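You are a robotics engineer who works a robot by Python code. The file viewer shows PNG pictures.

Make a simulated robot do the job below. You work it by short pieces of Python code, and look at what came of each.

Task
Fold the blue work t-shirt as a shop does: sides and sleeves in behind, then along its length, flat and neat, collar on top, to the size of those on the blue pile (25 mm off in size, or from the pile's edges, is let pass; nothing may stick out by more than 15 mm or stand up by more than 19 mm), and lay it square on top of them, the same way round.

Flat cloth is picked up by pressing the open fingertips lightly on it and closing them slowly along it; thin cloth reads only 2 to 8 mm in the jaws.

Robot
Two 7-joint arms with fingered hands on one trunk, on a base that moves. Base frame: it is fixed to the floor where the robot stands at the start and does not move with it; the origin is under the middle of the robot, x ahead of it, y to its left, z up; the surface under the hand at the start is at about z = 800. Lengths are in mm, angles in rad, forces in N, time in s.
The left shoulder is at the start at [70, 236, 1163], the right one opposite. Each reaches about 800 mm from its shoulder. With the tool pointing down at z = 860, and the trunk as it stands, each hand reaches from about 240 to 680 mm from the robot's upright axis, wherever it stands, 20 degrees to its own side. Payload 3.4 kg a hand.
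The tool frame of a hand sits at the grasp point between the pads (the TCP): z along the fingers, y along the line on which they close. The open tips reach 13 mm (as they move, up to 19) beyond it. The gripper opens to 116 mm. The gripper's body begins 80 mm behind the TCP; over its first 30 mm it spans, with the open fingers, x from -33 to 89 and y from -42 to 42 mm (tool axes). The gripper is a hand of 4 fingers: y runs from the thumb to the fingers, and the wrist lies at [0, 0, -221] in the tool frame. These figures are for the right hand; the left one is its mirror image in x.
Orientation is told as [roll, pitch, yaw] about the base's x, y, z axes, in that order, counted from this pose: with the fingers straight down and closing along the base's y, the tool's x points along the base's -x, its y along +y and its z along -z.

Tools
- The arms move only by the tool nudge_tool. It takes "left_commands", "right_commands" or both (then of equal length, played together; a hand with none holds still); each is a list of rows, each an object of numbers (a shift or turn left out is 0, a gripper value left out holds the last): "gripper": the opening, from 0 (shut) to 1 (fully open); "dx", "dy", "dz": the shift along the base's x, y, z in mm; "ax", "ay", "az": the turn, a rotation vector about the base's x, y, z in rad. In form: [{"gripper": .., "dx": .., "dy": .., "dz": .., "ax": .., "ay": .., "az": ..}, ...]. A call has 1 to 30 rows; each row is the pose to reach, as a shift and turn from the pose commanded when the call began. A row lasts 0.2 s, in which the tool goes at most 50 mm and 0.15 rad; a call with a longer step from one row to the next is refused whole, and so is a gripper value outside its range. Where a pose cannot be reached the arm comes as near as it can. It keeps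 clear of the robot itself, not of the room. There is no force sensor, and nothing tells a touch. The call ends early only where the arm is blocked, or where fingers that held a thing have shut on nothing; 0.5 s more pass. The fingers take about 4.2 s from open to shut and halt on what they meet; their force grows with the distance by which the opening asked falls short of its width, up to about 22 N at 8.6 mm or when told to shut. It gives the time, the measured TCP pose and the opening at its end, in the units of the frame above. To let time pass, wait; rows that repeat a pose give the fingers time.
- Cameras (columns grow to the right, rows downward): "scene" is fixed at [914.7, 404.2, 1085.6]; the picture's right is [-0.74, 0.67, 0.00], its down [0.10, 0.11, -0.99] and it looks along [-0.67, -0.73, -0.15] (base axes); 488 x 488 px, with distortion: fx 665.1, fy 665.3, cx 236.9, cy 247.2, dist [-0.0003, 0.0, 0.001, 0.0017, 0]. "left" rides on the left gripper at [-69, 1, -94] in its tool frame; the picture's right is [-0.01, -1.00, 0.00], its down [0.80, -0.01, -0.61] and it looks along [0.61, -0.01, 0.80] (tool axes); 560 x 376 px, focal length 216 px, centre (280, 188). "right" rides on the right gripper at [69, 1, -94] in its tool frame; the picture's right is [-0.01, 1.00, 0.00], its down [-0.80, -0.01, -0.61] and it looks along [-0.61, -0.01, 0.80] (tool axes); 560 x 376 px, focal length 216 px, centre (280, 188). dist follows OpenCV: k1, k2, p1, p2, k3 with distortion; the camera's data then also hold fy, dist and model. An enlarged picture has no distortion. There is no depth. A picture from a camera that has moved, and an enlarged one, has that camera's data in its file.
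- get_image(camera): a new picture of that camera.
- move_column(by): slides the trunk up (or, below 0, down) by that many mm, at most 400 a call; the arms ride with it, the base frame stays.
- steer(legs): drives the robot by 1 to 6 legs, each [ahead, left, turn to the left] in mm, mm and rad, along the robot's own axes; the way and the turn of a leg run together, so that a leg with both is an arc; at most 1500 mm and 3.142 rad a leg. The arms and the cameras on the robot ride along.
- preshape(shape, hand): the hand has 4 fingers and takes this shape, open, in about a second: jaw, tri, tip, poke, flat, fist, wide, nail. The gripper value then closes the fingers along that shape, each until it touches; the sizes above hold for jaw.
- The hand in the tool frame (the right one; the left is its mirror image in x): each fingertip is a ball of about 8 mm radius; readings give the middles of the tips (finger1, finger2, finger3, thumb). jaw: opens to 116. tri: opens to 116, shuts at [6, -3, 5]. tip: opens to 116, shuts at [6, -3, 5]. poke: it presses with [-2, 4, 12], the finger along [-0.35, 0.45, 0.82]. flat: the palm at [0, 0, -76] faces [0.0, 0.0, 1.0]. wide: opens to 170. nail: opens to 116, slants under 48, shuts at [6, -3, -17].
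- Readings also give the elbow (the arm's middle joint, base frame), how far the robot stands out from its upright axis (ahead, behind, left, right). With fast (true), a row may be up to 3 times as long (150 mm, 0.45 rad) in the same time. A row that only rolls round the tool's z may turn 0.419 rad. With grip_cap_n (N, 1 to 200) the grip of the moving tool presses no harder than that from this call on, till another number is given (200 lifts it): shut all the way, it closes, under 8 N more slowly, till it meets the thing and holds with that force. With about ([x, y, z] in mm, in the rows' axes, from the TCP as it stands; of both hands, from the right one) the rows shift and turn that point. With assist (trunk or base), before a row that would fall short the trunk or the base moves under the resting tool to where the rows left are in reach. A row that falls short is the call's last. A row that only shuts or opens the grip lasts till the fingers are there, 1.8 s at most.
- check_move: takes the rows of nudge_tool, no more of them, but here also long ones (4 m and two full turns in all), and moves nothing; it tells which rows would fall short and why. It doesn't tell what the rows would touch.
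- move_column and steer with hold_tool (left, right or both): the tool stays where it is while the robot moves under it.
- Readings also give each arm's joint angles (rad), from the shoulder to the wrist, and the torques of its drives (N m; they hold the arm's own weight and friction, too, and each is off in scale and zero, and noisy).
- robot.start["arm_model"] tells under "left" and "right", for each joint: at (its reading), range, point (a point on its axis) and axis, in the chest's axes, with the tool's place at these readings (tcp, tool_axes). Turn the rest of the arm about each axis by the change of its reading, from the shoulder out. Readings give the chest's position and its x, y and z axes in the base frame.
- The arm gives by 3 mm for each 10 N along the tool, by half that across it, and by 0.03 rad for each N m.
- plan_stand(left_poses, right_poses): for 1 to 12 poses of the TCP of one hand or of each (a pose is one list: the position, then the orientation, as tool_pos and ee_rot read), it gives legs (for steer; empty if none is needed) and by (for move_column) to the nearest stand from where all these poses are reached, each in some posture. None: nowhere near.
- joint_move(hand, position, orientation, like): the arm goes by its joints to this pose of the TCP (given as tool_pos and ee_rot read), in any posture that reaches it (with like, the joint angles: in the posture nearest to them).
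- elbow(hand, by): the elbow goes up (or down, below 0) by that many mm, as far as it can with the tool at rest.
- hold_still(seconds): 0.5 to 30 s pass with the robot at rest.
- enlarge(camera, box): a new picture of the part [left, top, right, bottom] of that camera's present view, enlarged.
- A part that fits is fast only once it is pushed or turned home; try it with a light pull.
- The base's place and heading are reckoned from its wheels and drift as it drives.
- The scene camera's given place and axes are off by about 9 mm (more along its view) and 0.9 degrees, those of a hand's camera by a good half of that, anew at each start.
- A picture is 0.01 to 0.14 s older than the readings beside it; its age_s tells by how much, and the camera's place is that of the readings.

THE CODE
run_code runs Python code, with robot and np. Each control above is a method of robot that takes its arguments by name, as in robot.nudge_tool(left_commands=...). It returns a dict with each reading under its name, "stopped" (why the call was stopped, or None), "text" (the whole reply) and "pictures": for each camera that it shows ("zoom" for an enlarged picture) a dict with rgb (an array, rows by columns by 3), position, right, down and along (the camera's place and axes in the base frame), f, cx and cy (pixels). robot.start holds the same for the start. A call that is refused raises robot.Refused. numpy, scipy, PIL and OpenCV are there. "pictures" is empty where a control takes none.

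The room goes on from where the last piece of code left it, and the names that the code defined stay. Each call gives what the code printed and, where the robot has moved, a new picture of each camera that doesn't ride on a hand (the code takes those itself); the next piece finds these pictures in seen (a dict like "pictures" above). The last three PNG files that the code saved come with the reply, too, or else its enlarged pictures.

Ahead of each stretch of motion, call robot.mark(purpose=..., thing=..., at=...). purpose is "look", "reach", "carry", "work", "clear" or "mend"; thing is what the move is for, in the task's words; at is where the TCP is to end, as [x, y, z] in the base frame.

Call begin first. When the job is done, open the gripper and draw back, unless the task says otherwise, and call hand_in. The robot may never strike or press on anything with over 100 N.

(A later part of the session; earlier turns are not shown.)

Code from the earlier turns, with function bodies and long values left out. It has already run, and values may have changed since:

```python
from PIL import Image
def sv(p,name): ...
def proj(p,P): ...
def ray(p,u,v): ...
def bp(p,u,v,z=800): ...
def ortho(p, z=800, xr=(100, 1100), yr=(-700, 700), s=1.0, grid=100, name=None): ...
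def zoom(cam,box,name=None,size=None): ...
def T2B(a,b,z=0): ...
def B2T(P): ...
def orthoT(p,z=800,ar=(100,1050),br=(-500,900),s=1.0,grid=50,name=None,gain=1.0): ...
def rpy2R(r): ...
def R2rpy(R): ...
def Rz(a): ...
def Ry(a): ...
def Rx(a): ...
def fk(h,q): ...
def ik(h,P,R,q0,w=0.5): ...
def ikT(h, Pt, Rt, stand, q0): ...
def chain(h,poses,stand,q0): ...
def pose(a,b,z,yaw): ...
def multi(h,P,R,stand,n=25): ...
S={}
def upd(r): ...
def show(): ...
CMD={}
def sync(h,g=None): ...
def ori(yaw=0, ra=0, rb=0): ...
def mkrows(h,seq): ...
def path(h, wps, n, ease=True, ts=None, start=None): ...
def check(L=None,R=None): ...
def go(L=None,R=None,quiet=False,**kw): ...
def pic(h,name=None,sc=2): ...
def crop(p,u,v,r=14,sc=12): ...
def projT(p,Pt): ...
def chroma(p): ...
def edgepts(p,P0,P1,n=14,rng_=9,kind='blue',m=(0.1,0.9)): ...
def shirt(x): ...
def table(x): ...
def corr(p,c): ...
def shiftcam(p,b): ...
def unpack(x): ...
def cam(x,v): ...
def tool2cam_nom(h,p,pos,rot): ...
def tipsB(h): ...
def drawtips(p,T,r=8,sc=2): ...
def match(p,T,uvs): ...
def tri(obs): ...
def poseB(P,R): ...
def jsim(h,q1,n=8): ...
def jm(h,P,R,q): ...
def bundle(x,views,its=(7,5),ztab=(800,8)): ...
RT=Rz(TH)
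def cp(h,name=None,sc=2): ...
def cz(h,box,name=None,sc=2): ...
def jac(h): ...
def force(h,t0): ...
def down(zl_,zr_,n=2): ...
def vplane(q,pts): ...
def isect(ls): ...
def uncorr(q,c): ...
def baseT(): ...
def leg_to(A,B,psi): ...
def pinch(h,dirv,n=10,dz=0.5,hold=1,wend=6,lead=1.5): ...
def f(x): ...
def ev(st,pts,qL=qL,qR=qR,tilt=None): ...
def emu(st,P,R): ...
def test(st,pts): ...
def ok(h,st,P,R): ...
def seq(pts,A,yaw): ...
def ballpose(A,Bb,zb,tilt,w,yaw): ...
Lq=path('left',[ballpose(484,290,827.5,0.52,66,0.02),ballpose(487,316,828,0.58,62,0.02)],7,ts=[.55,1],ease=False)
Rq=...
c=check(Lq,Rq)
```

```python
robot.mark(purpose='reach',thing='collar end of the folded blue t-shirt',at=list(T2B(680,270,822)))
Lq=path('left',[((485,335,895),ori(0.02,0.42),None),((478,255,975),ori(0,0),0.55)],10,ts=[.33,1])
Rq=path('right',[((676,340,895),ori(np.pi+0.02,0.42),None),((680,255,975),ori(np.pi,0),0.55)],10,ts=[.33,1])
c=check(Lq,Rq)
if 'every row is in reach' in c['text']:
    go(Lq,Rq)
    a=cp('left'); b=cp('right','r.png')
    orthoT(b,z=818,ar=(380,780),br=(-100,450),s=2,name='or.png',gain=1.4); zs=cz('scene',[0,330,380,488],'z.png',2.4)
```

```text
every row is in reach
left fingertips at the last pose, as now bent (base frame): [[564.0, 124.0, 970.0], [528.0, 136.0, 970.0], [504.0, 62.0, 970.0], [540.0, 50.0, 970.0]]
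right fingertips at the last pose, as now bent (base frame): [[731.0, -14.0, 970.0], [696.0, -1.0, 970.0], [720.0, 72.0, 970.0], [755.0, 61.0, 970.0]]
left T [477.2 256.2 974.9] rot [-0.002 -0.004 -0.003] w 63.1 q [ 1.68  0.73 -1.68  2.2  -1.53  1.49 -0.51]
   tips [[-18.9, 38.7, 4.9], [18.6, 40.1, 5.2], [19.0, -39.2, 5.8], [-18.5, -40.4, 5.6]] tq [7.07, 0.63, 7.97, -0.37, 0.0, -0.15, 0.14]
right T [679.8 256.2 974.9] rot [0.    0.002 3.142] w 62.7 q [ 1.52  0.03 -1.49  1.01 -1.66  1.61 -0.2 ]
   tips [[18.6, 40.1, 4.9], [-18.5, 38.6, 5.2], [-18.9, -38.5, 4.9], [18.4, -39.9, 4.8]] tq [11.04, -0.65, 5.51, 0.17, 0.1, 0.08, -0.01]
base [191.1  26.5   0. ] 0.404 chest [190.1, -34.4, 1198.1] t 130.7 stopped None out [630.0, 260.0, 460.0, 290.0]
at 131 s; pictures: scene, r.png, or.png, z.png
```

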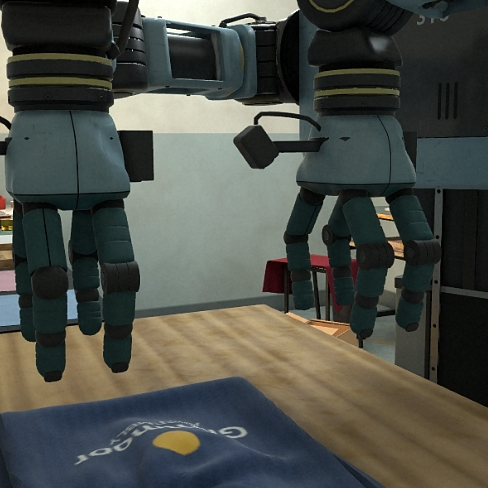

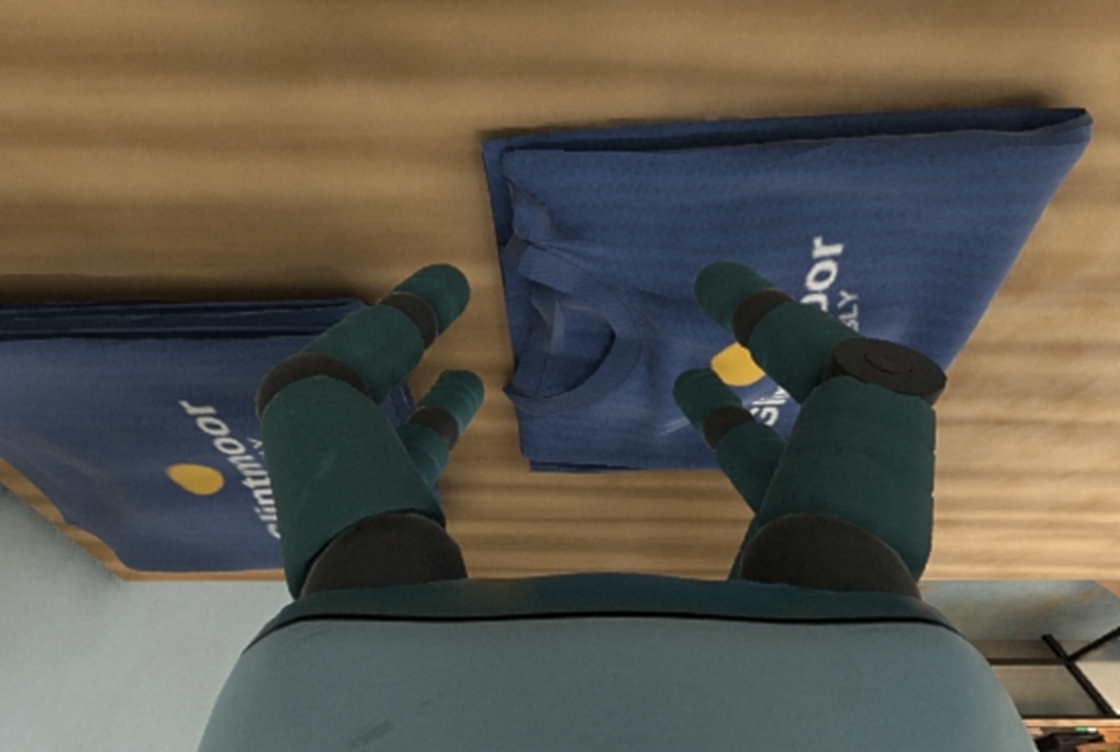

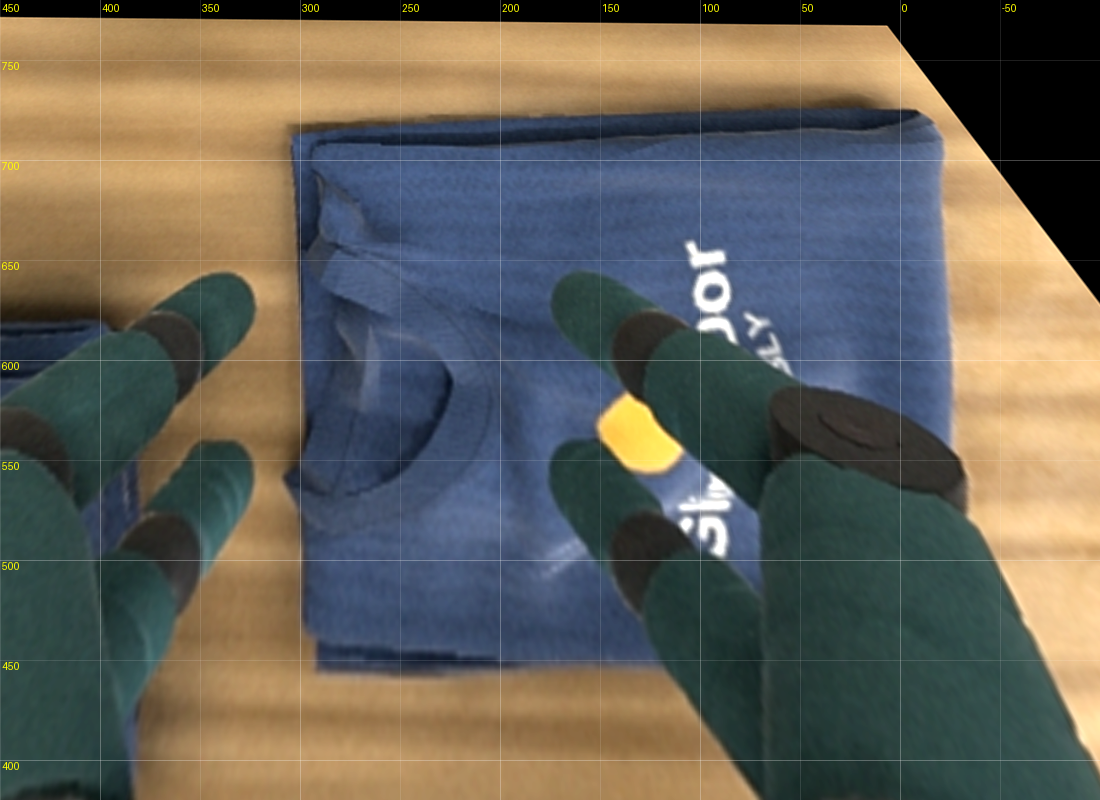

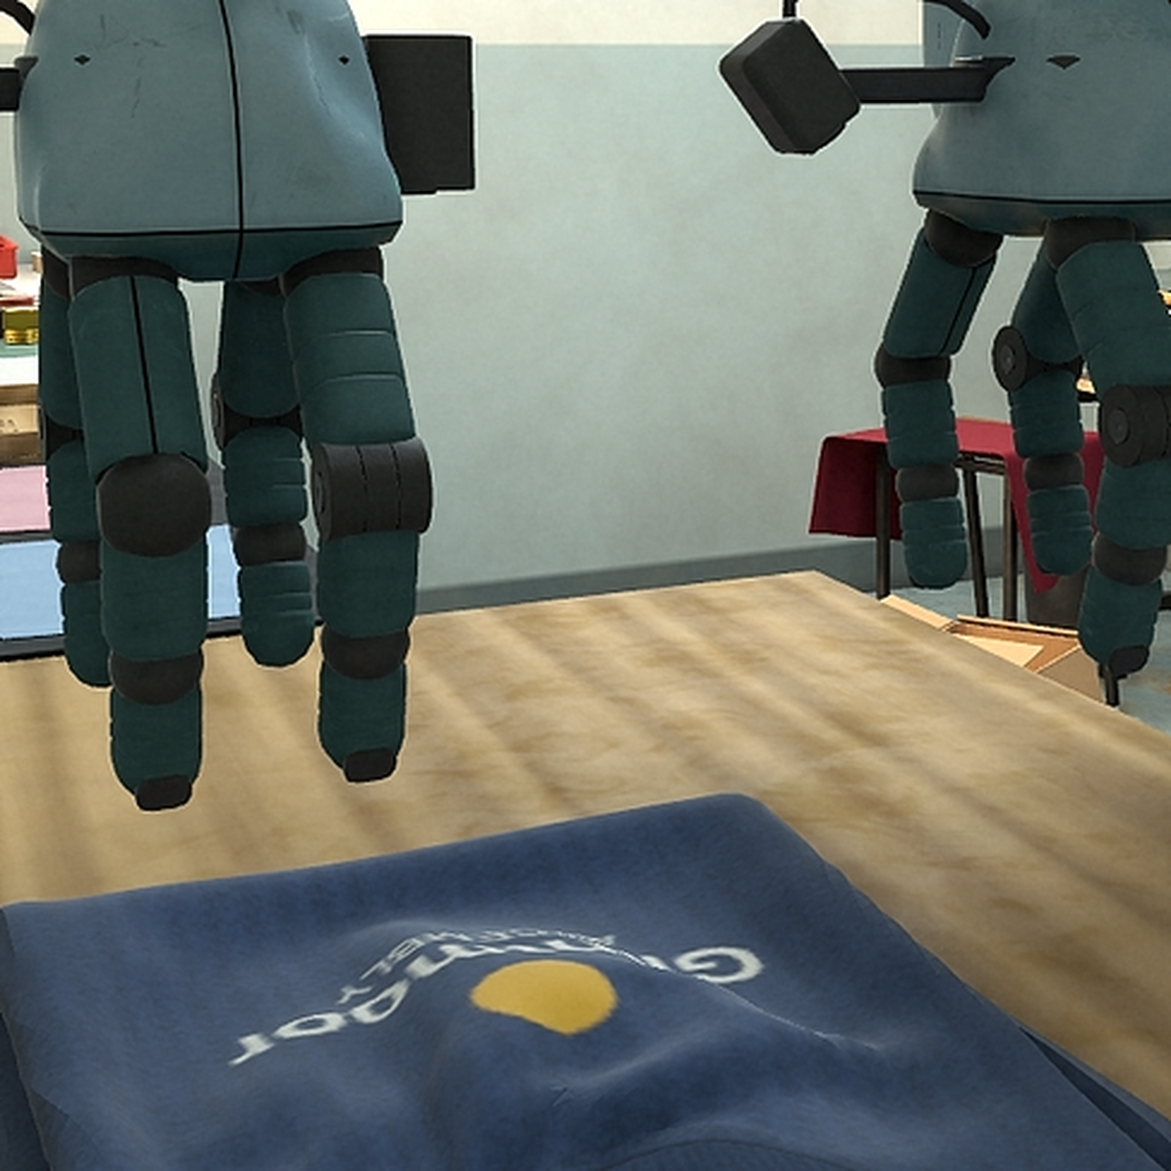

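```python
pr7,pl7,ps7=b,a,zs
z1=cz('right',[225,55,345,225],'r.png'); z2=cz('right',[320,90,480,230]); 
Image.fromarray(a['rgb']).resize((1120,752),Image.LANCZOS).save('l.png')
Image.fromarray(z2['rgb']).resize((1120,752),Image.LANCZOS).save('z.png')
```

```text
at 131 s; pictures: r.png, l.png, z.png
```

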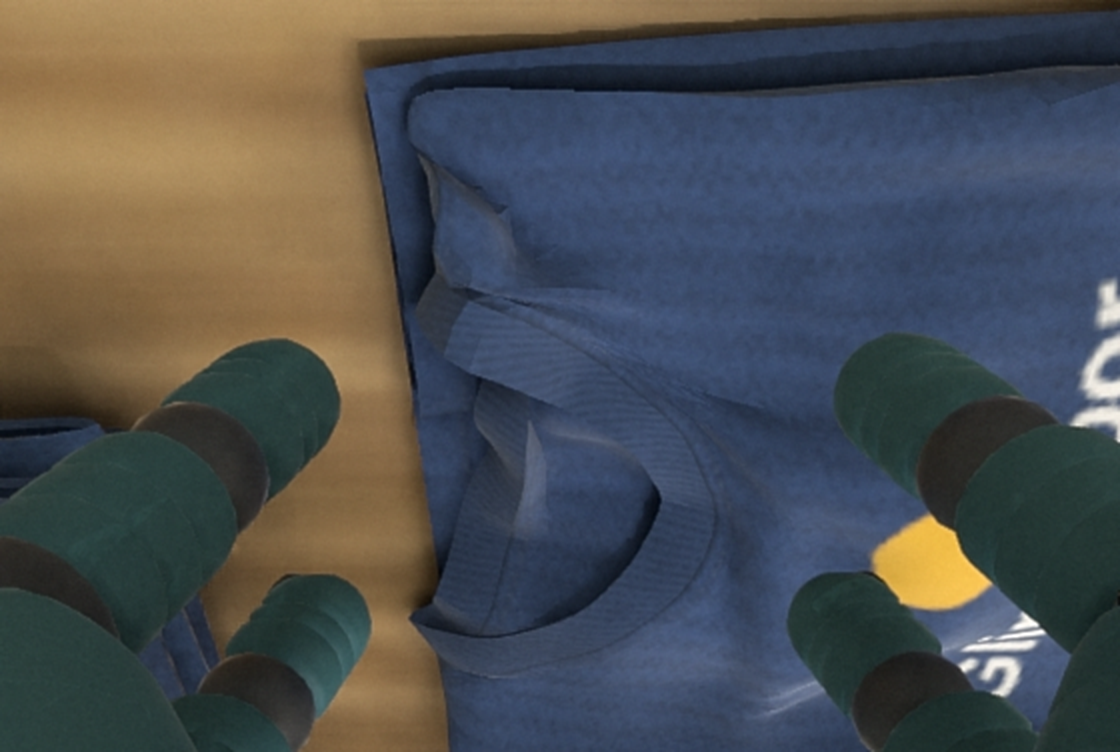

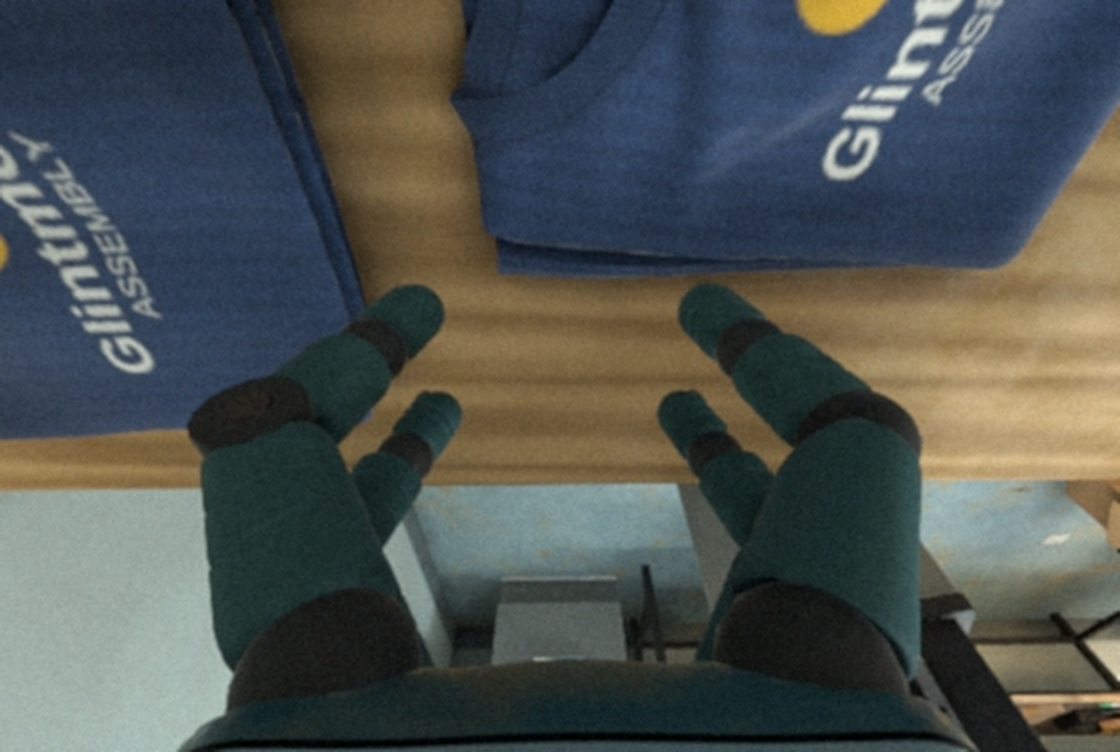

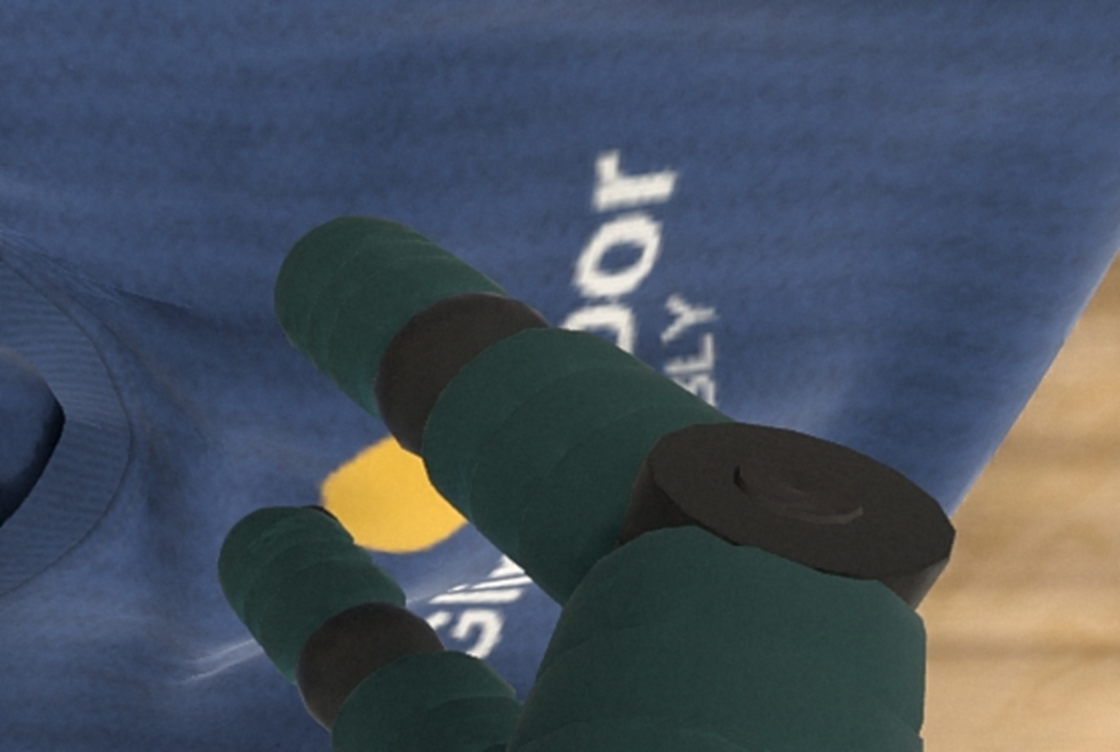

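```python
def P2(q,u,v,sc=2): return (q,u/sc-.5,v/sc-.5)
print('r top',tri([P2(z2,607,153),P2(ps7,243,1043,2.4)]))
print('o',tri([P2(z2,617,252),P2(ps7,310,1024,2.4)]))
print('dot near edge',tri([P2(z2,405,551),P2(ps7,617,993,2.4),P2(pl7,833,36)]))
print('dot collar edge',tri([P2(z2,321,497),P2(ps7,570,1033,2.4)]))
print('G',tri([P2(pl7,845,180),P2(ps7,762,962,2.4),P2(pr7,762,425)]))
print('near collar tip',tri([P2(pl7,452,98),P2(z1,411,617)]))
print('near shoulder corner',tri([P2(pl7,490,233),P2(pr7,523,455)]))
print('near hem corner',tri([P2(pl7,498,272),P2(pr7,531,470)]))
print('ridge end',tri([P2(pl7,712,168),P2(z1,757,713),P2(ps7,870,1048,2.4)]))
# height map by plane sweep between the scene view and the right hand's view
def warp(p,z,ar,br,s):
    return np.asarray(orthoT(p,z=z,ar=ar,br=br,s=s,grid=0)).astype(np.float32)
ims=[orthoT(v,z=830,ar=(420,740),br=(-60,330),s=1.7,gain=1.5) for v in (pr7,pl7,ps7)]
W,H=ims[0].size; m=Image.new('RGB',(2*W,2*H))
for i,im in enumerate(ims): m.paste(im,((i%2)*W,(i//2)*H))
m.save('a.png')
```

```text
r top (array([656.814, 105.838, 820.044]), [array([-1.1,  6.8]), array([-4.1,  2.1])])
o (array([633.311,  93.186, 816.46 ]), [array([-0.2,  2.4]), array([-1.5,  0.9])])
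dot near edge (array([553.362, 132.08 , 828.071]), [array([-7. , -1.9]), array([-4.6, -1.1]), array([1.4, 4. ])])
dot collar edge (array([572.22 , 155.412, 829.315]), [array([ 0. , -1.2]), array([ 0.7, -0.7])])
G (array([488.696,  90.187, 806.157]), [array([-0.3,  2.3]), array([-5.3,  2.1]), array([-0.9,  1. ])])
near collar tip (array([530.882, 311.073, 805.461]), [array([ 0.6, -0. ]), array([-0.8,  0.1])])
near shoulder corner (array([464.183, 297.505, 815.778]), [array([-0.1, -0. ]), array([ 0.1, -0. ])])
near hem corner (array([437.339, 293.86 , 810.345]), [array([ 1.3, -0.1]), array([-0.9,  0.1])])
ridge end (array([495.927, 178.63 , 819.632]), [array([-5.1,  4.5]), array([ 2.9, -0.8]), array([-6.7, -1.2])])
at 131 s; pictures: a.png
```

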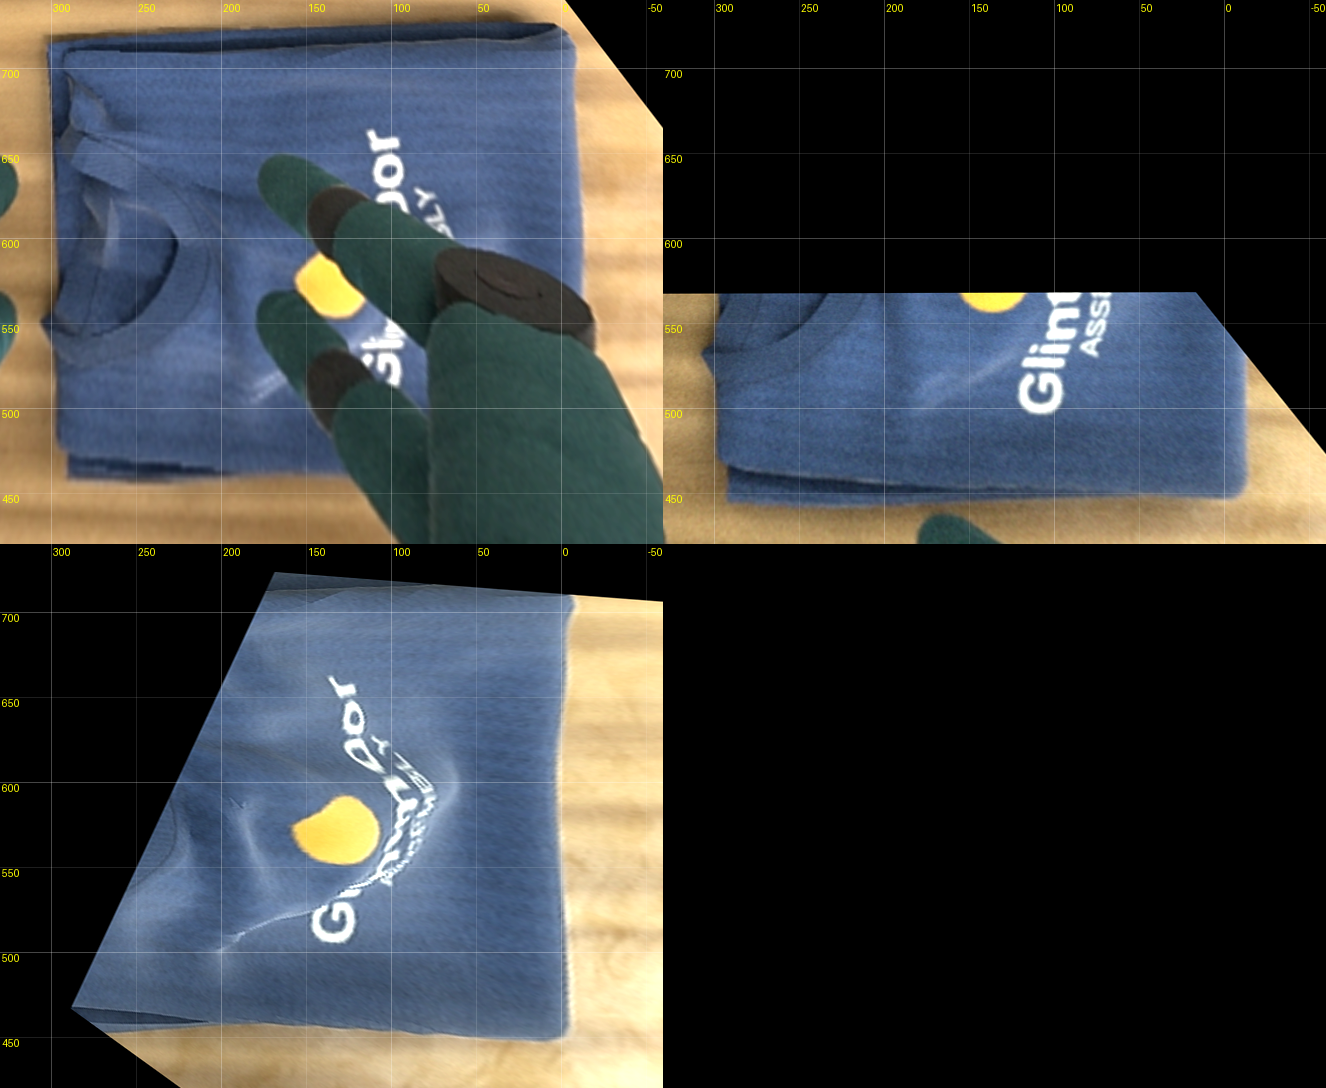

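```python
robot.mark(purpose='work',thing='flatten the folded blue t-shirt and square its near shoulder',at=list(T2B(580,110,830)))
Lq=path('left',[((494,258,880),None,0.3),((497,258,836),None,0.26)],11,ts=[.62,1])
Rq=path('right',[((600,140,905),None,0.28),((580,110,852),None,0.2)],11,ts=[.62,1])
c=check(Lq,Rq)
if 'every row is in reach' in c['text']:
    go(Lq,Rq,quiet=True)
    T0={h:np.array(S[h+'_joint torques']) for h in CMD}
    down(824,826,5)
    a=cp('left','l.png'); b=cp('right','r.png'); zs=cz('scene',[40,360,340,488],'z.png',2.4)
```

```text
every row is in reach
left fingertips at the last pose, as now bent (base frame): [[583.0, 121.0, 831.0], [547.0, 134.0, 831.0], [523.0, 59.0, 831.0], [558.0, 46.0, 831.0]]
right fingertips at the last pose, as now bent (base frame): [[590.0, -121.0, 847.0], [555.0, -108.0, 847.0], [579.0, -34.0, 847.0], [614.0, -46.0, 847.0]]
left cmd [497. 258. 824.] is [496.2 258.4 824.3] F [0.6 0.1 2. ] [[-20.4, 22.0, 4.9], [19.3, 23.0, 4.6], [18.8, -22.0, 3.7], [-19.2, -22.5, 5.7]] 29.6
right cmd [580. 110. 826.] is [579.4 111.2 827.3] F [0.2 0.9 0.8] [[18.5, 18.7, 3.2], [-18.9, 19.5, 4.9], [-19.3, -20.5, 4.5], [19.1, -18.5, 5.1]] 22.4
at 136 s; pictures: scene, l.png, r.png, z.png
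```

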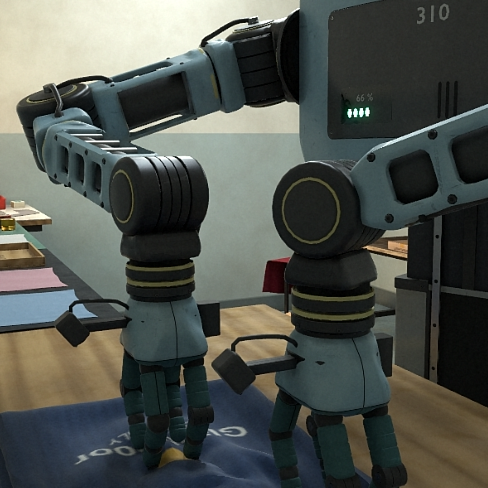

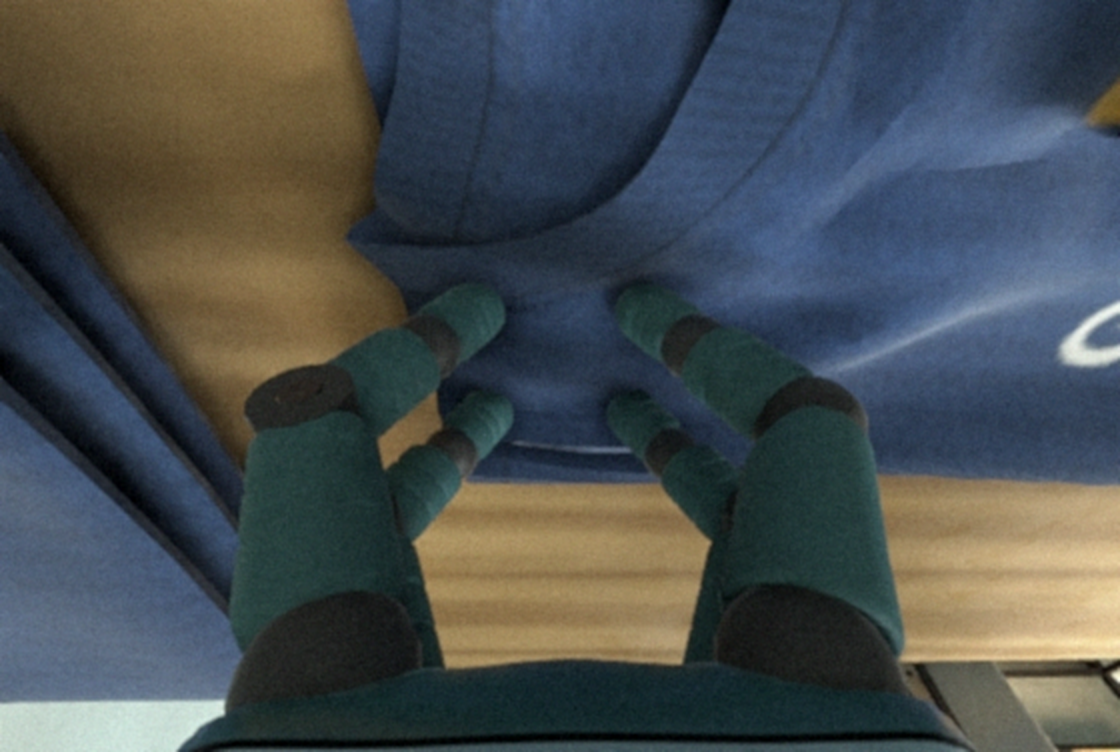

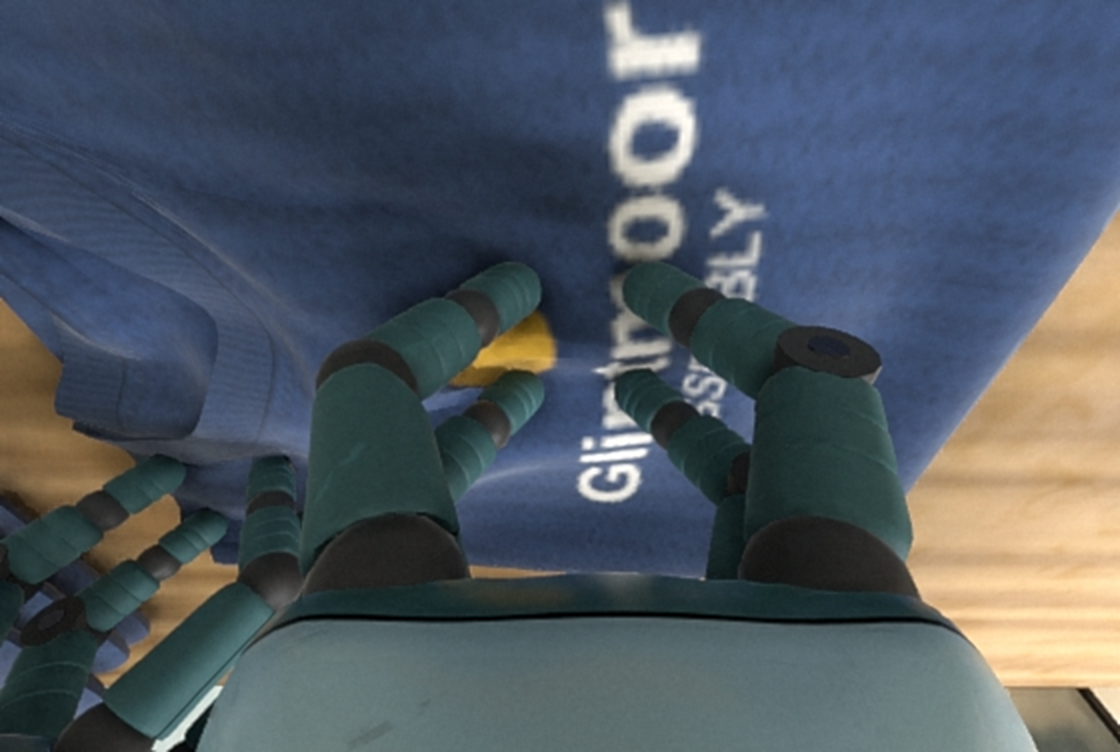

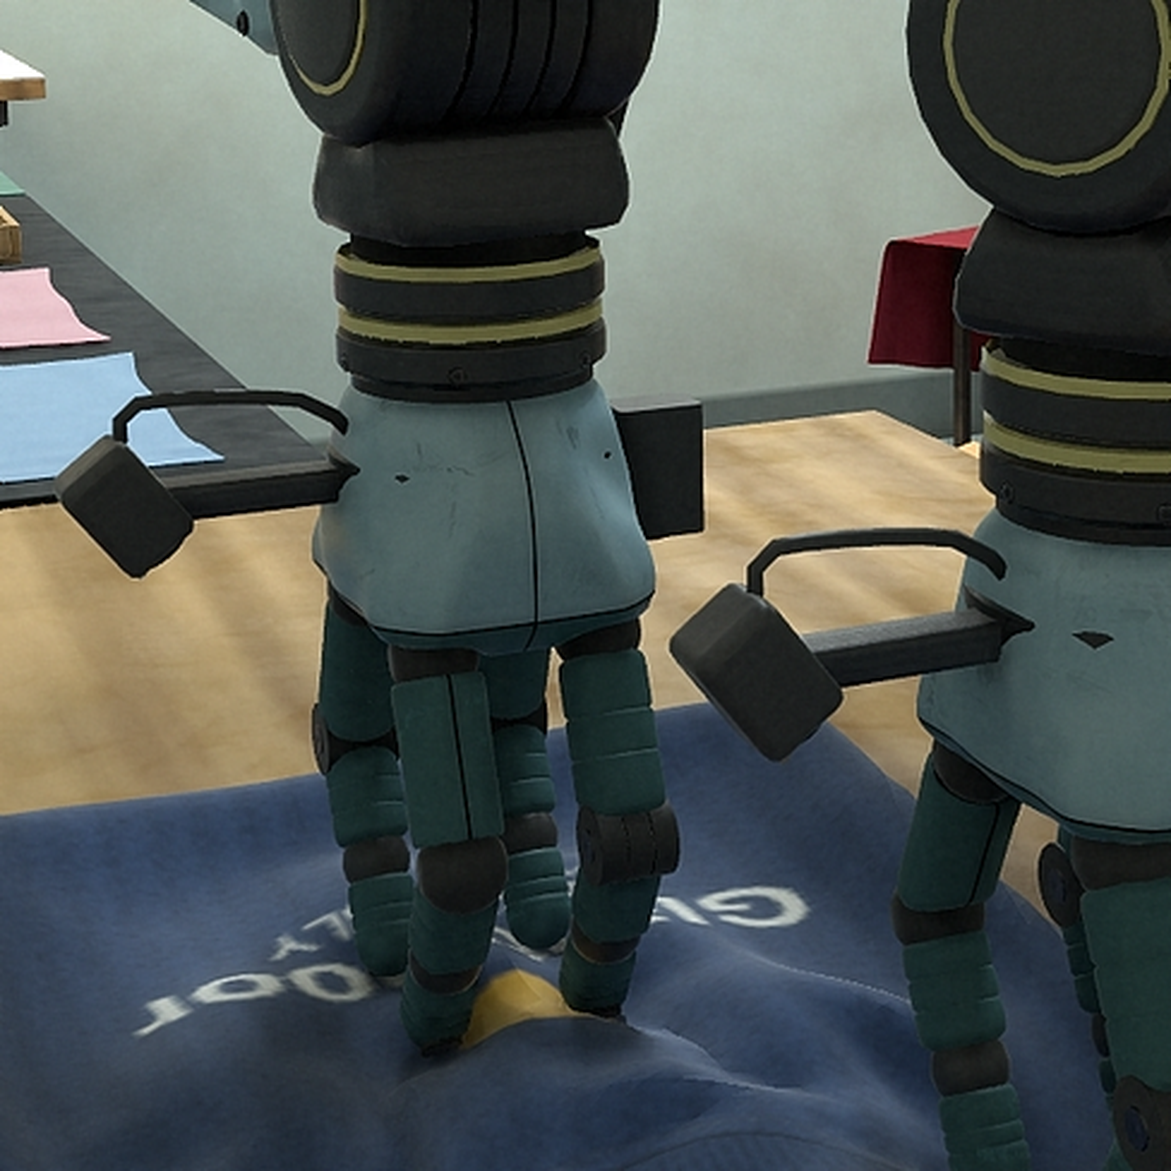

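```python
Lq=path('left',[((497,258,823),None,None),((475,258,823),None,None)],7,ts=[.2,1],ease=False)
Rq=path('right',[((580,110,821),None,None),((580,110,821),None,None)],7,ts=[.4,1],ease=False)
go(Lq,Rq,quiet=True)
for h in CMD: print(h,np.round(RT.T@S[h+'_tool_pos'],1),np.round(force(h,T0[h]),1),S[h+'_fingertips'])
a=cp('left','l.png'); b=cp('right','r.png')
orthoT(a,z=814,ar=(400,570),br=(100,380),s=3.5,name='ol.png',gain=1.5)
```

```text
left [475.2 258.8 824. ] [ 2.8 -1.2  2.1] [[-20.4, 22.0, 4.9], [19.3, 23.0, 4.6], [18.8, -22.0, 3.7], [-19.2, -22.5, 5.7]]
right [579.8 111.3 823.2] [-0.3  1.3  2.1] [[19.0, 19.9, 4.5], [-18.9, 19.5, 4.9], [-19.3, -20.5, 4.5], [18.1, -20.4, 5.1]]
at 139 s; pictures: scene, l.png, r.png, ol.png
```

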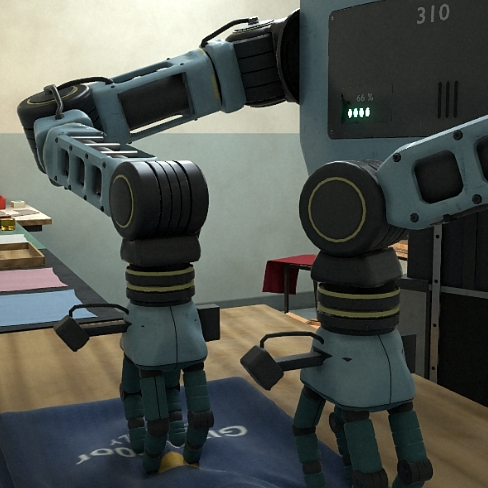

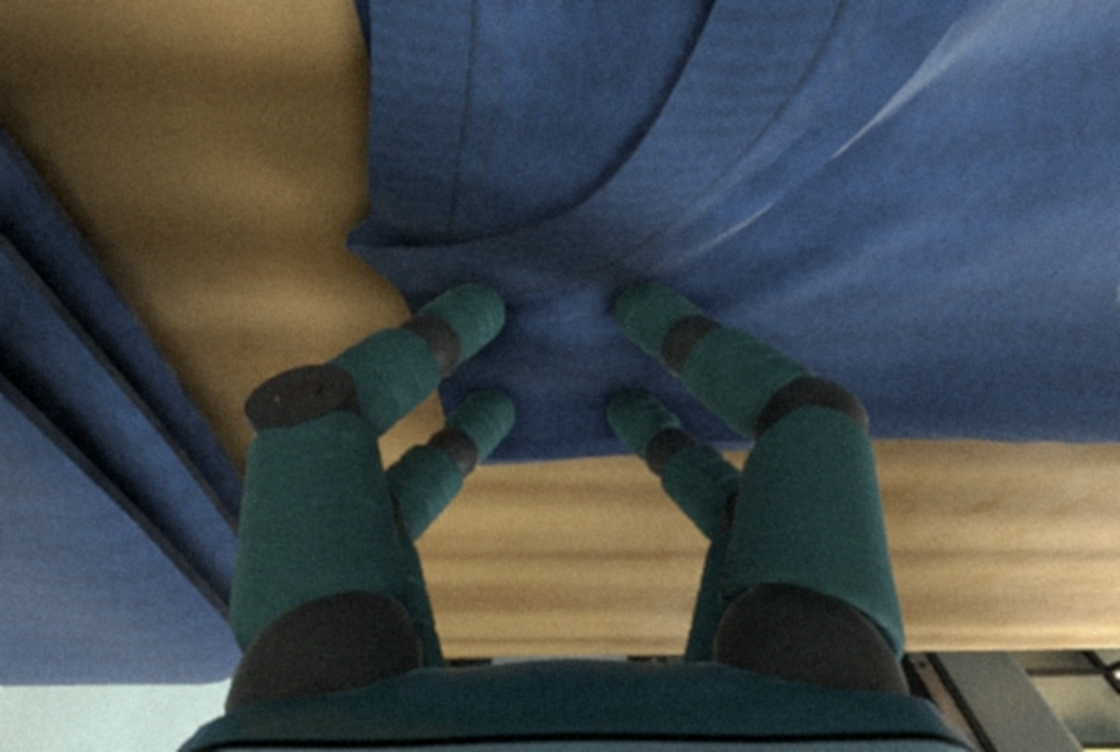

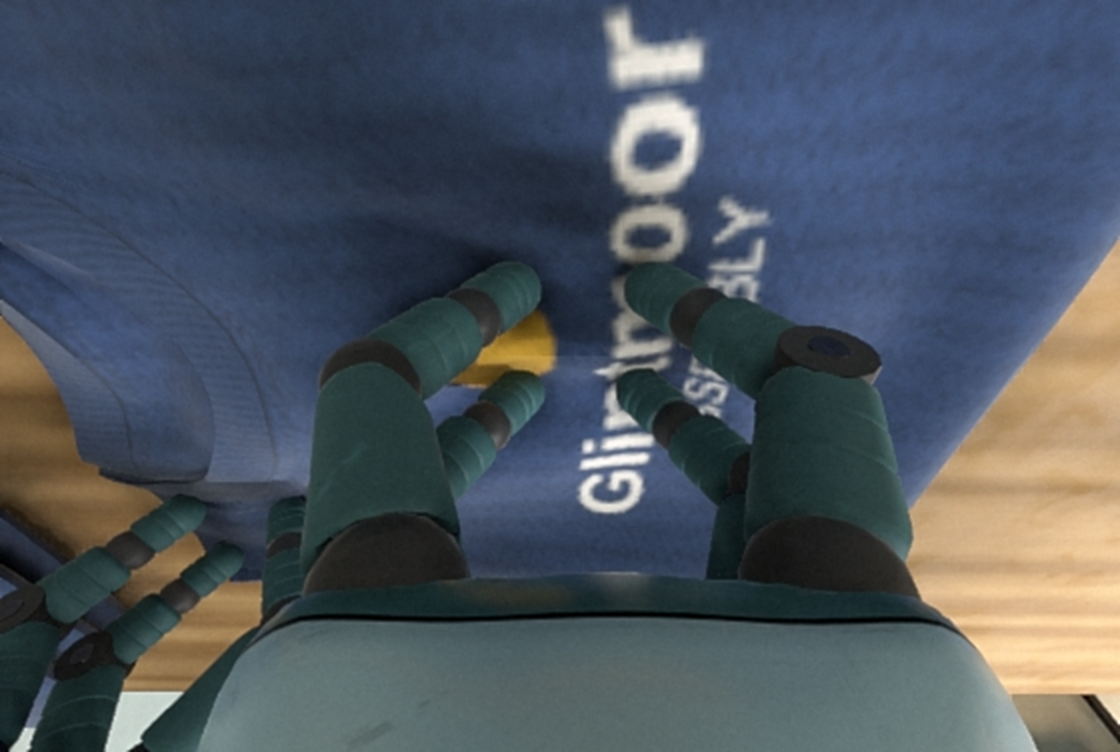

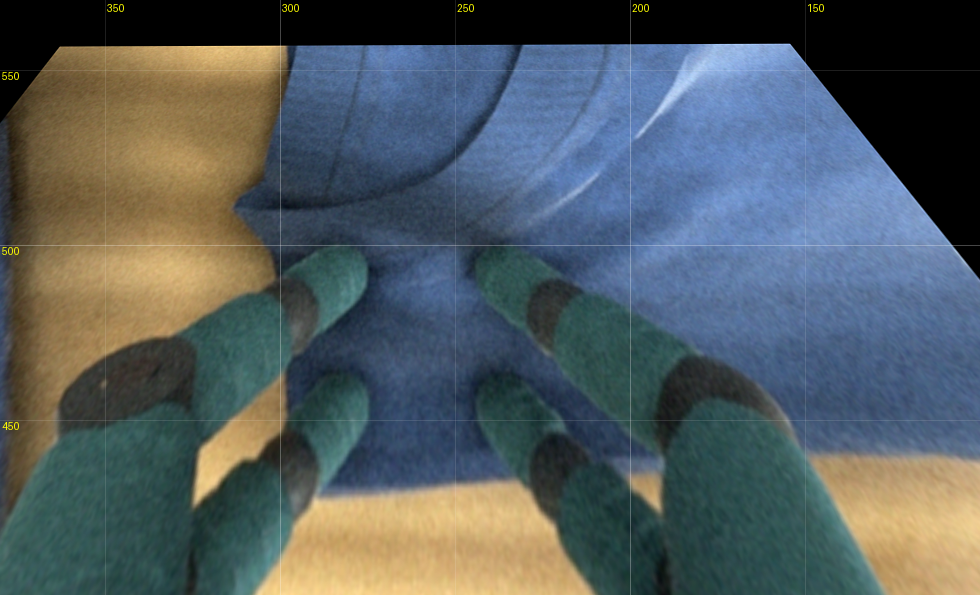

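```python
robot.mark(purpose='reach',thing='collar end of the folded blue t-shirt',at=list(T2B(680,270,822)))
Lq=path('left',[((475,258,870),None,None),((474,262,965),None,0.52)],10,ts=[.33,1])
Rq=path('right',[((585,116,875),None,None),((680,262,965),None,0.52)],10,ts=[.33,1])
go(Lq,Rq,quiet=True)
a=cp('left'); b=cp('right')
pl8,pr8=a,b
z1=cz('right',[225,50,560,250],'r.png')
ps8=cz('scene',[0,330,380,488],'z.png',2.4)
ims=[orthoT(v,z=818,ar=(410,740),br=(-60,330),s=1.7,gain=1.5) for v in (pr8,pl8,ps8)]
W,H=ims[0].size; m=Image.new('RGB',(2*W,2*H))
for i,im in enumerate(ims): m.paste(im,((i%2)*W,(i//2)*H))
m.save('a.png')
```

```text
at 142 s; pictures: scene, r.png, z.png, a.png
```

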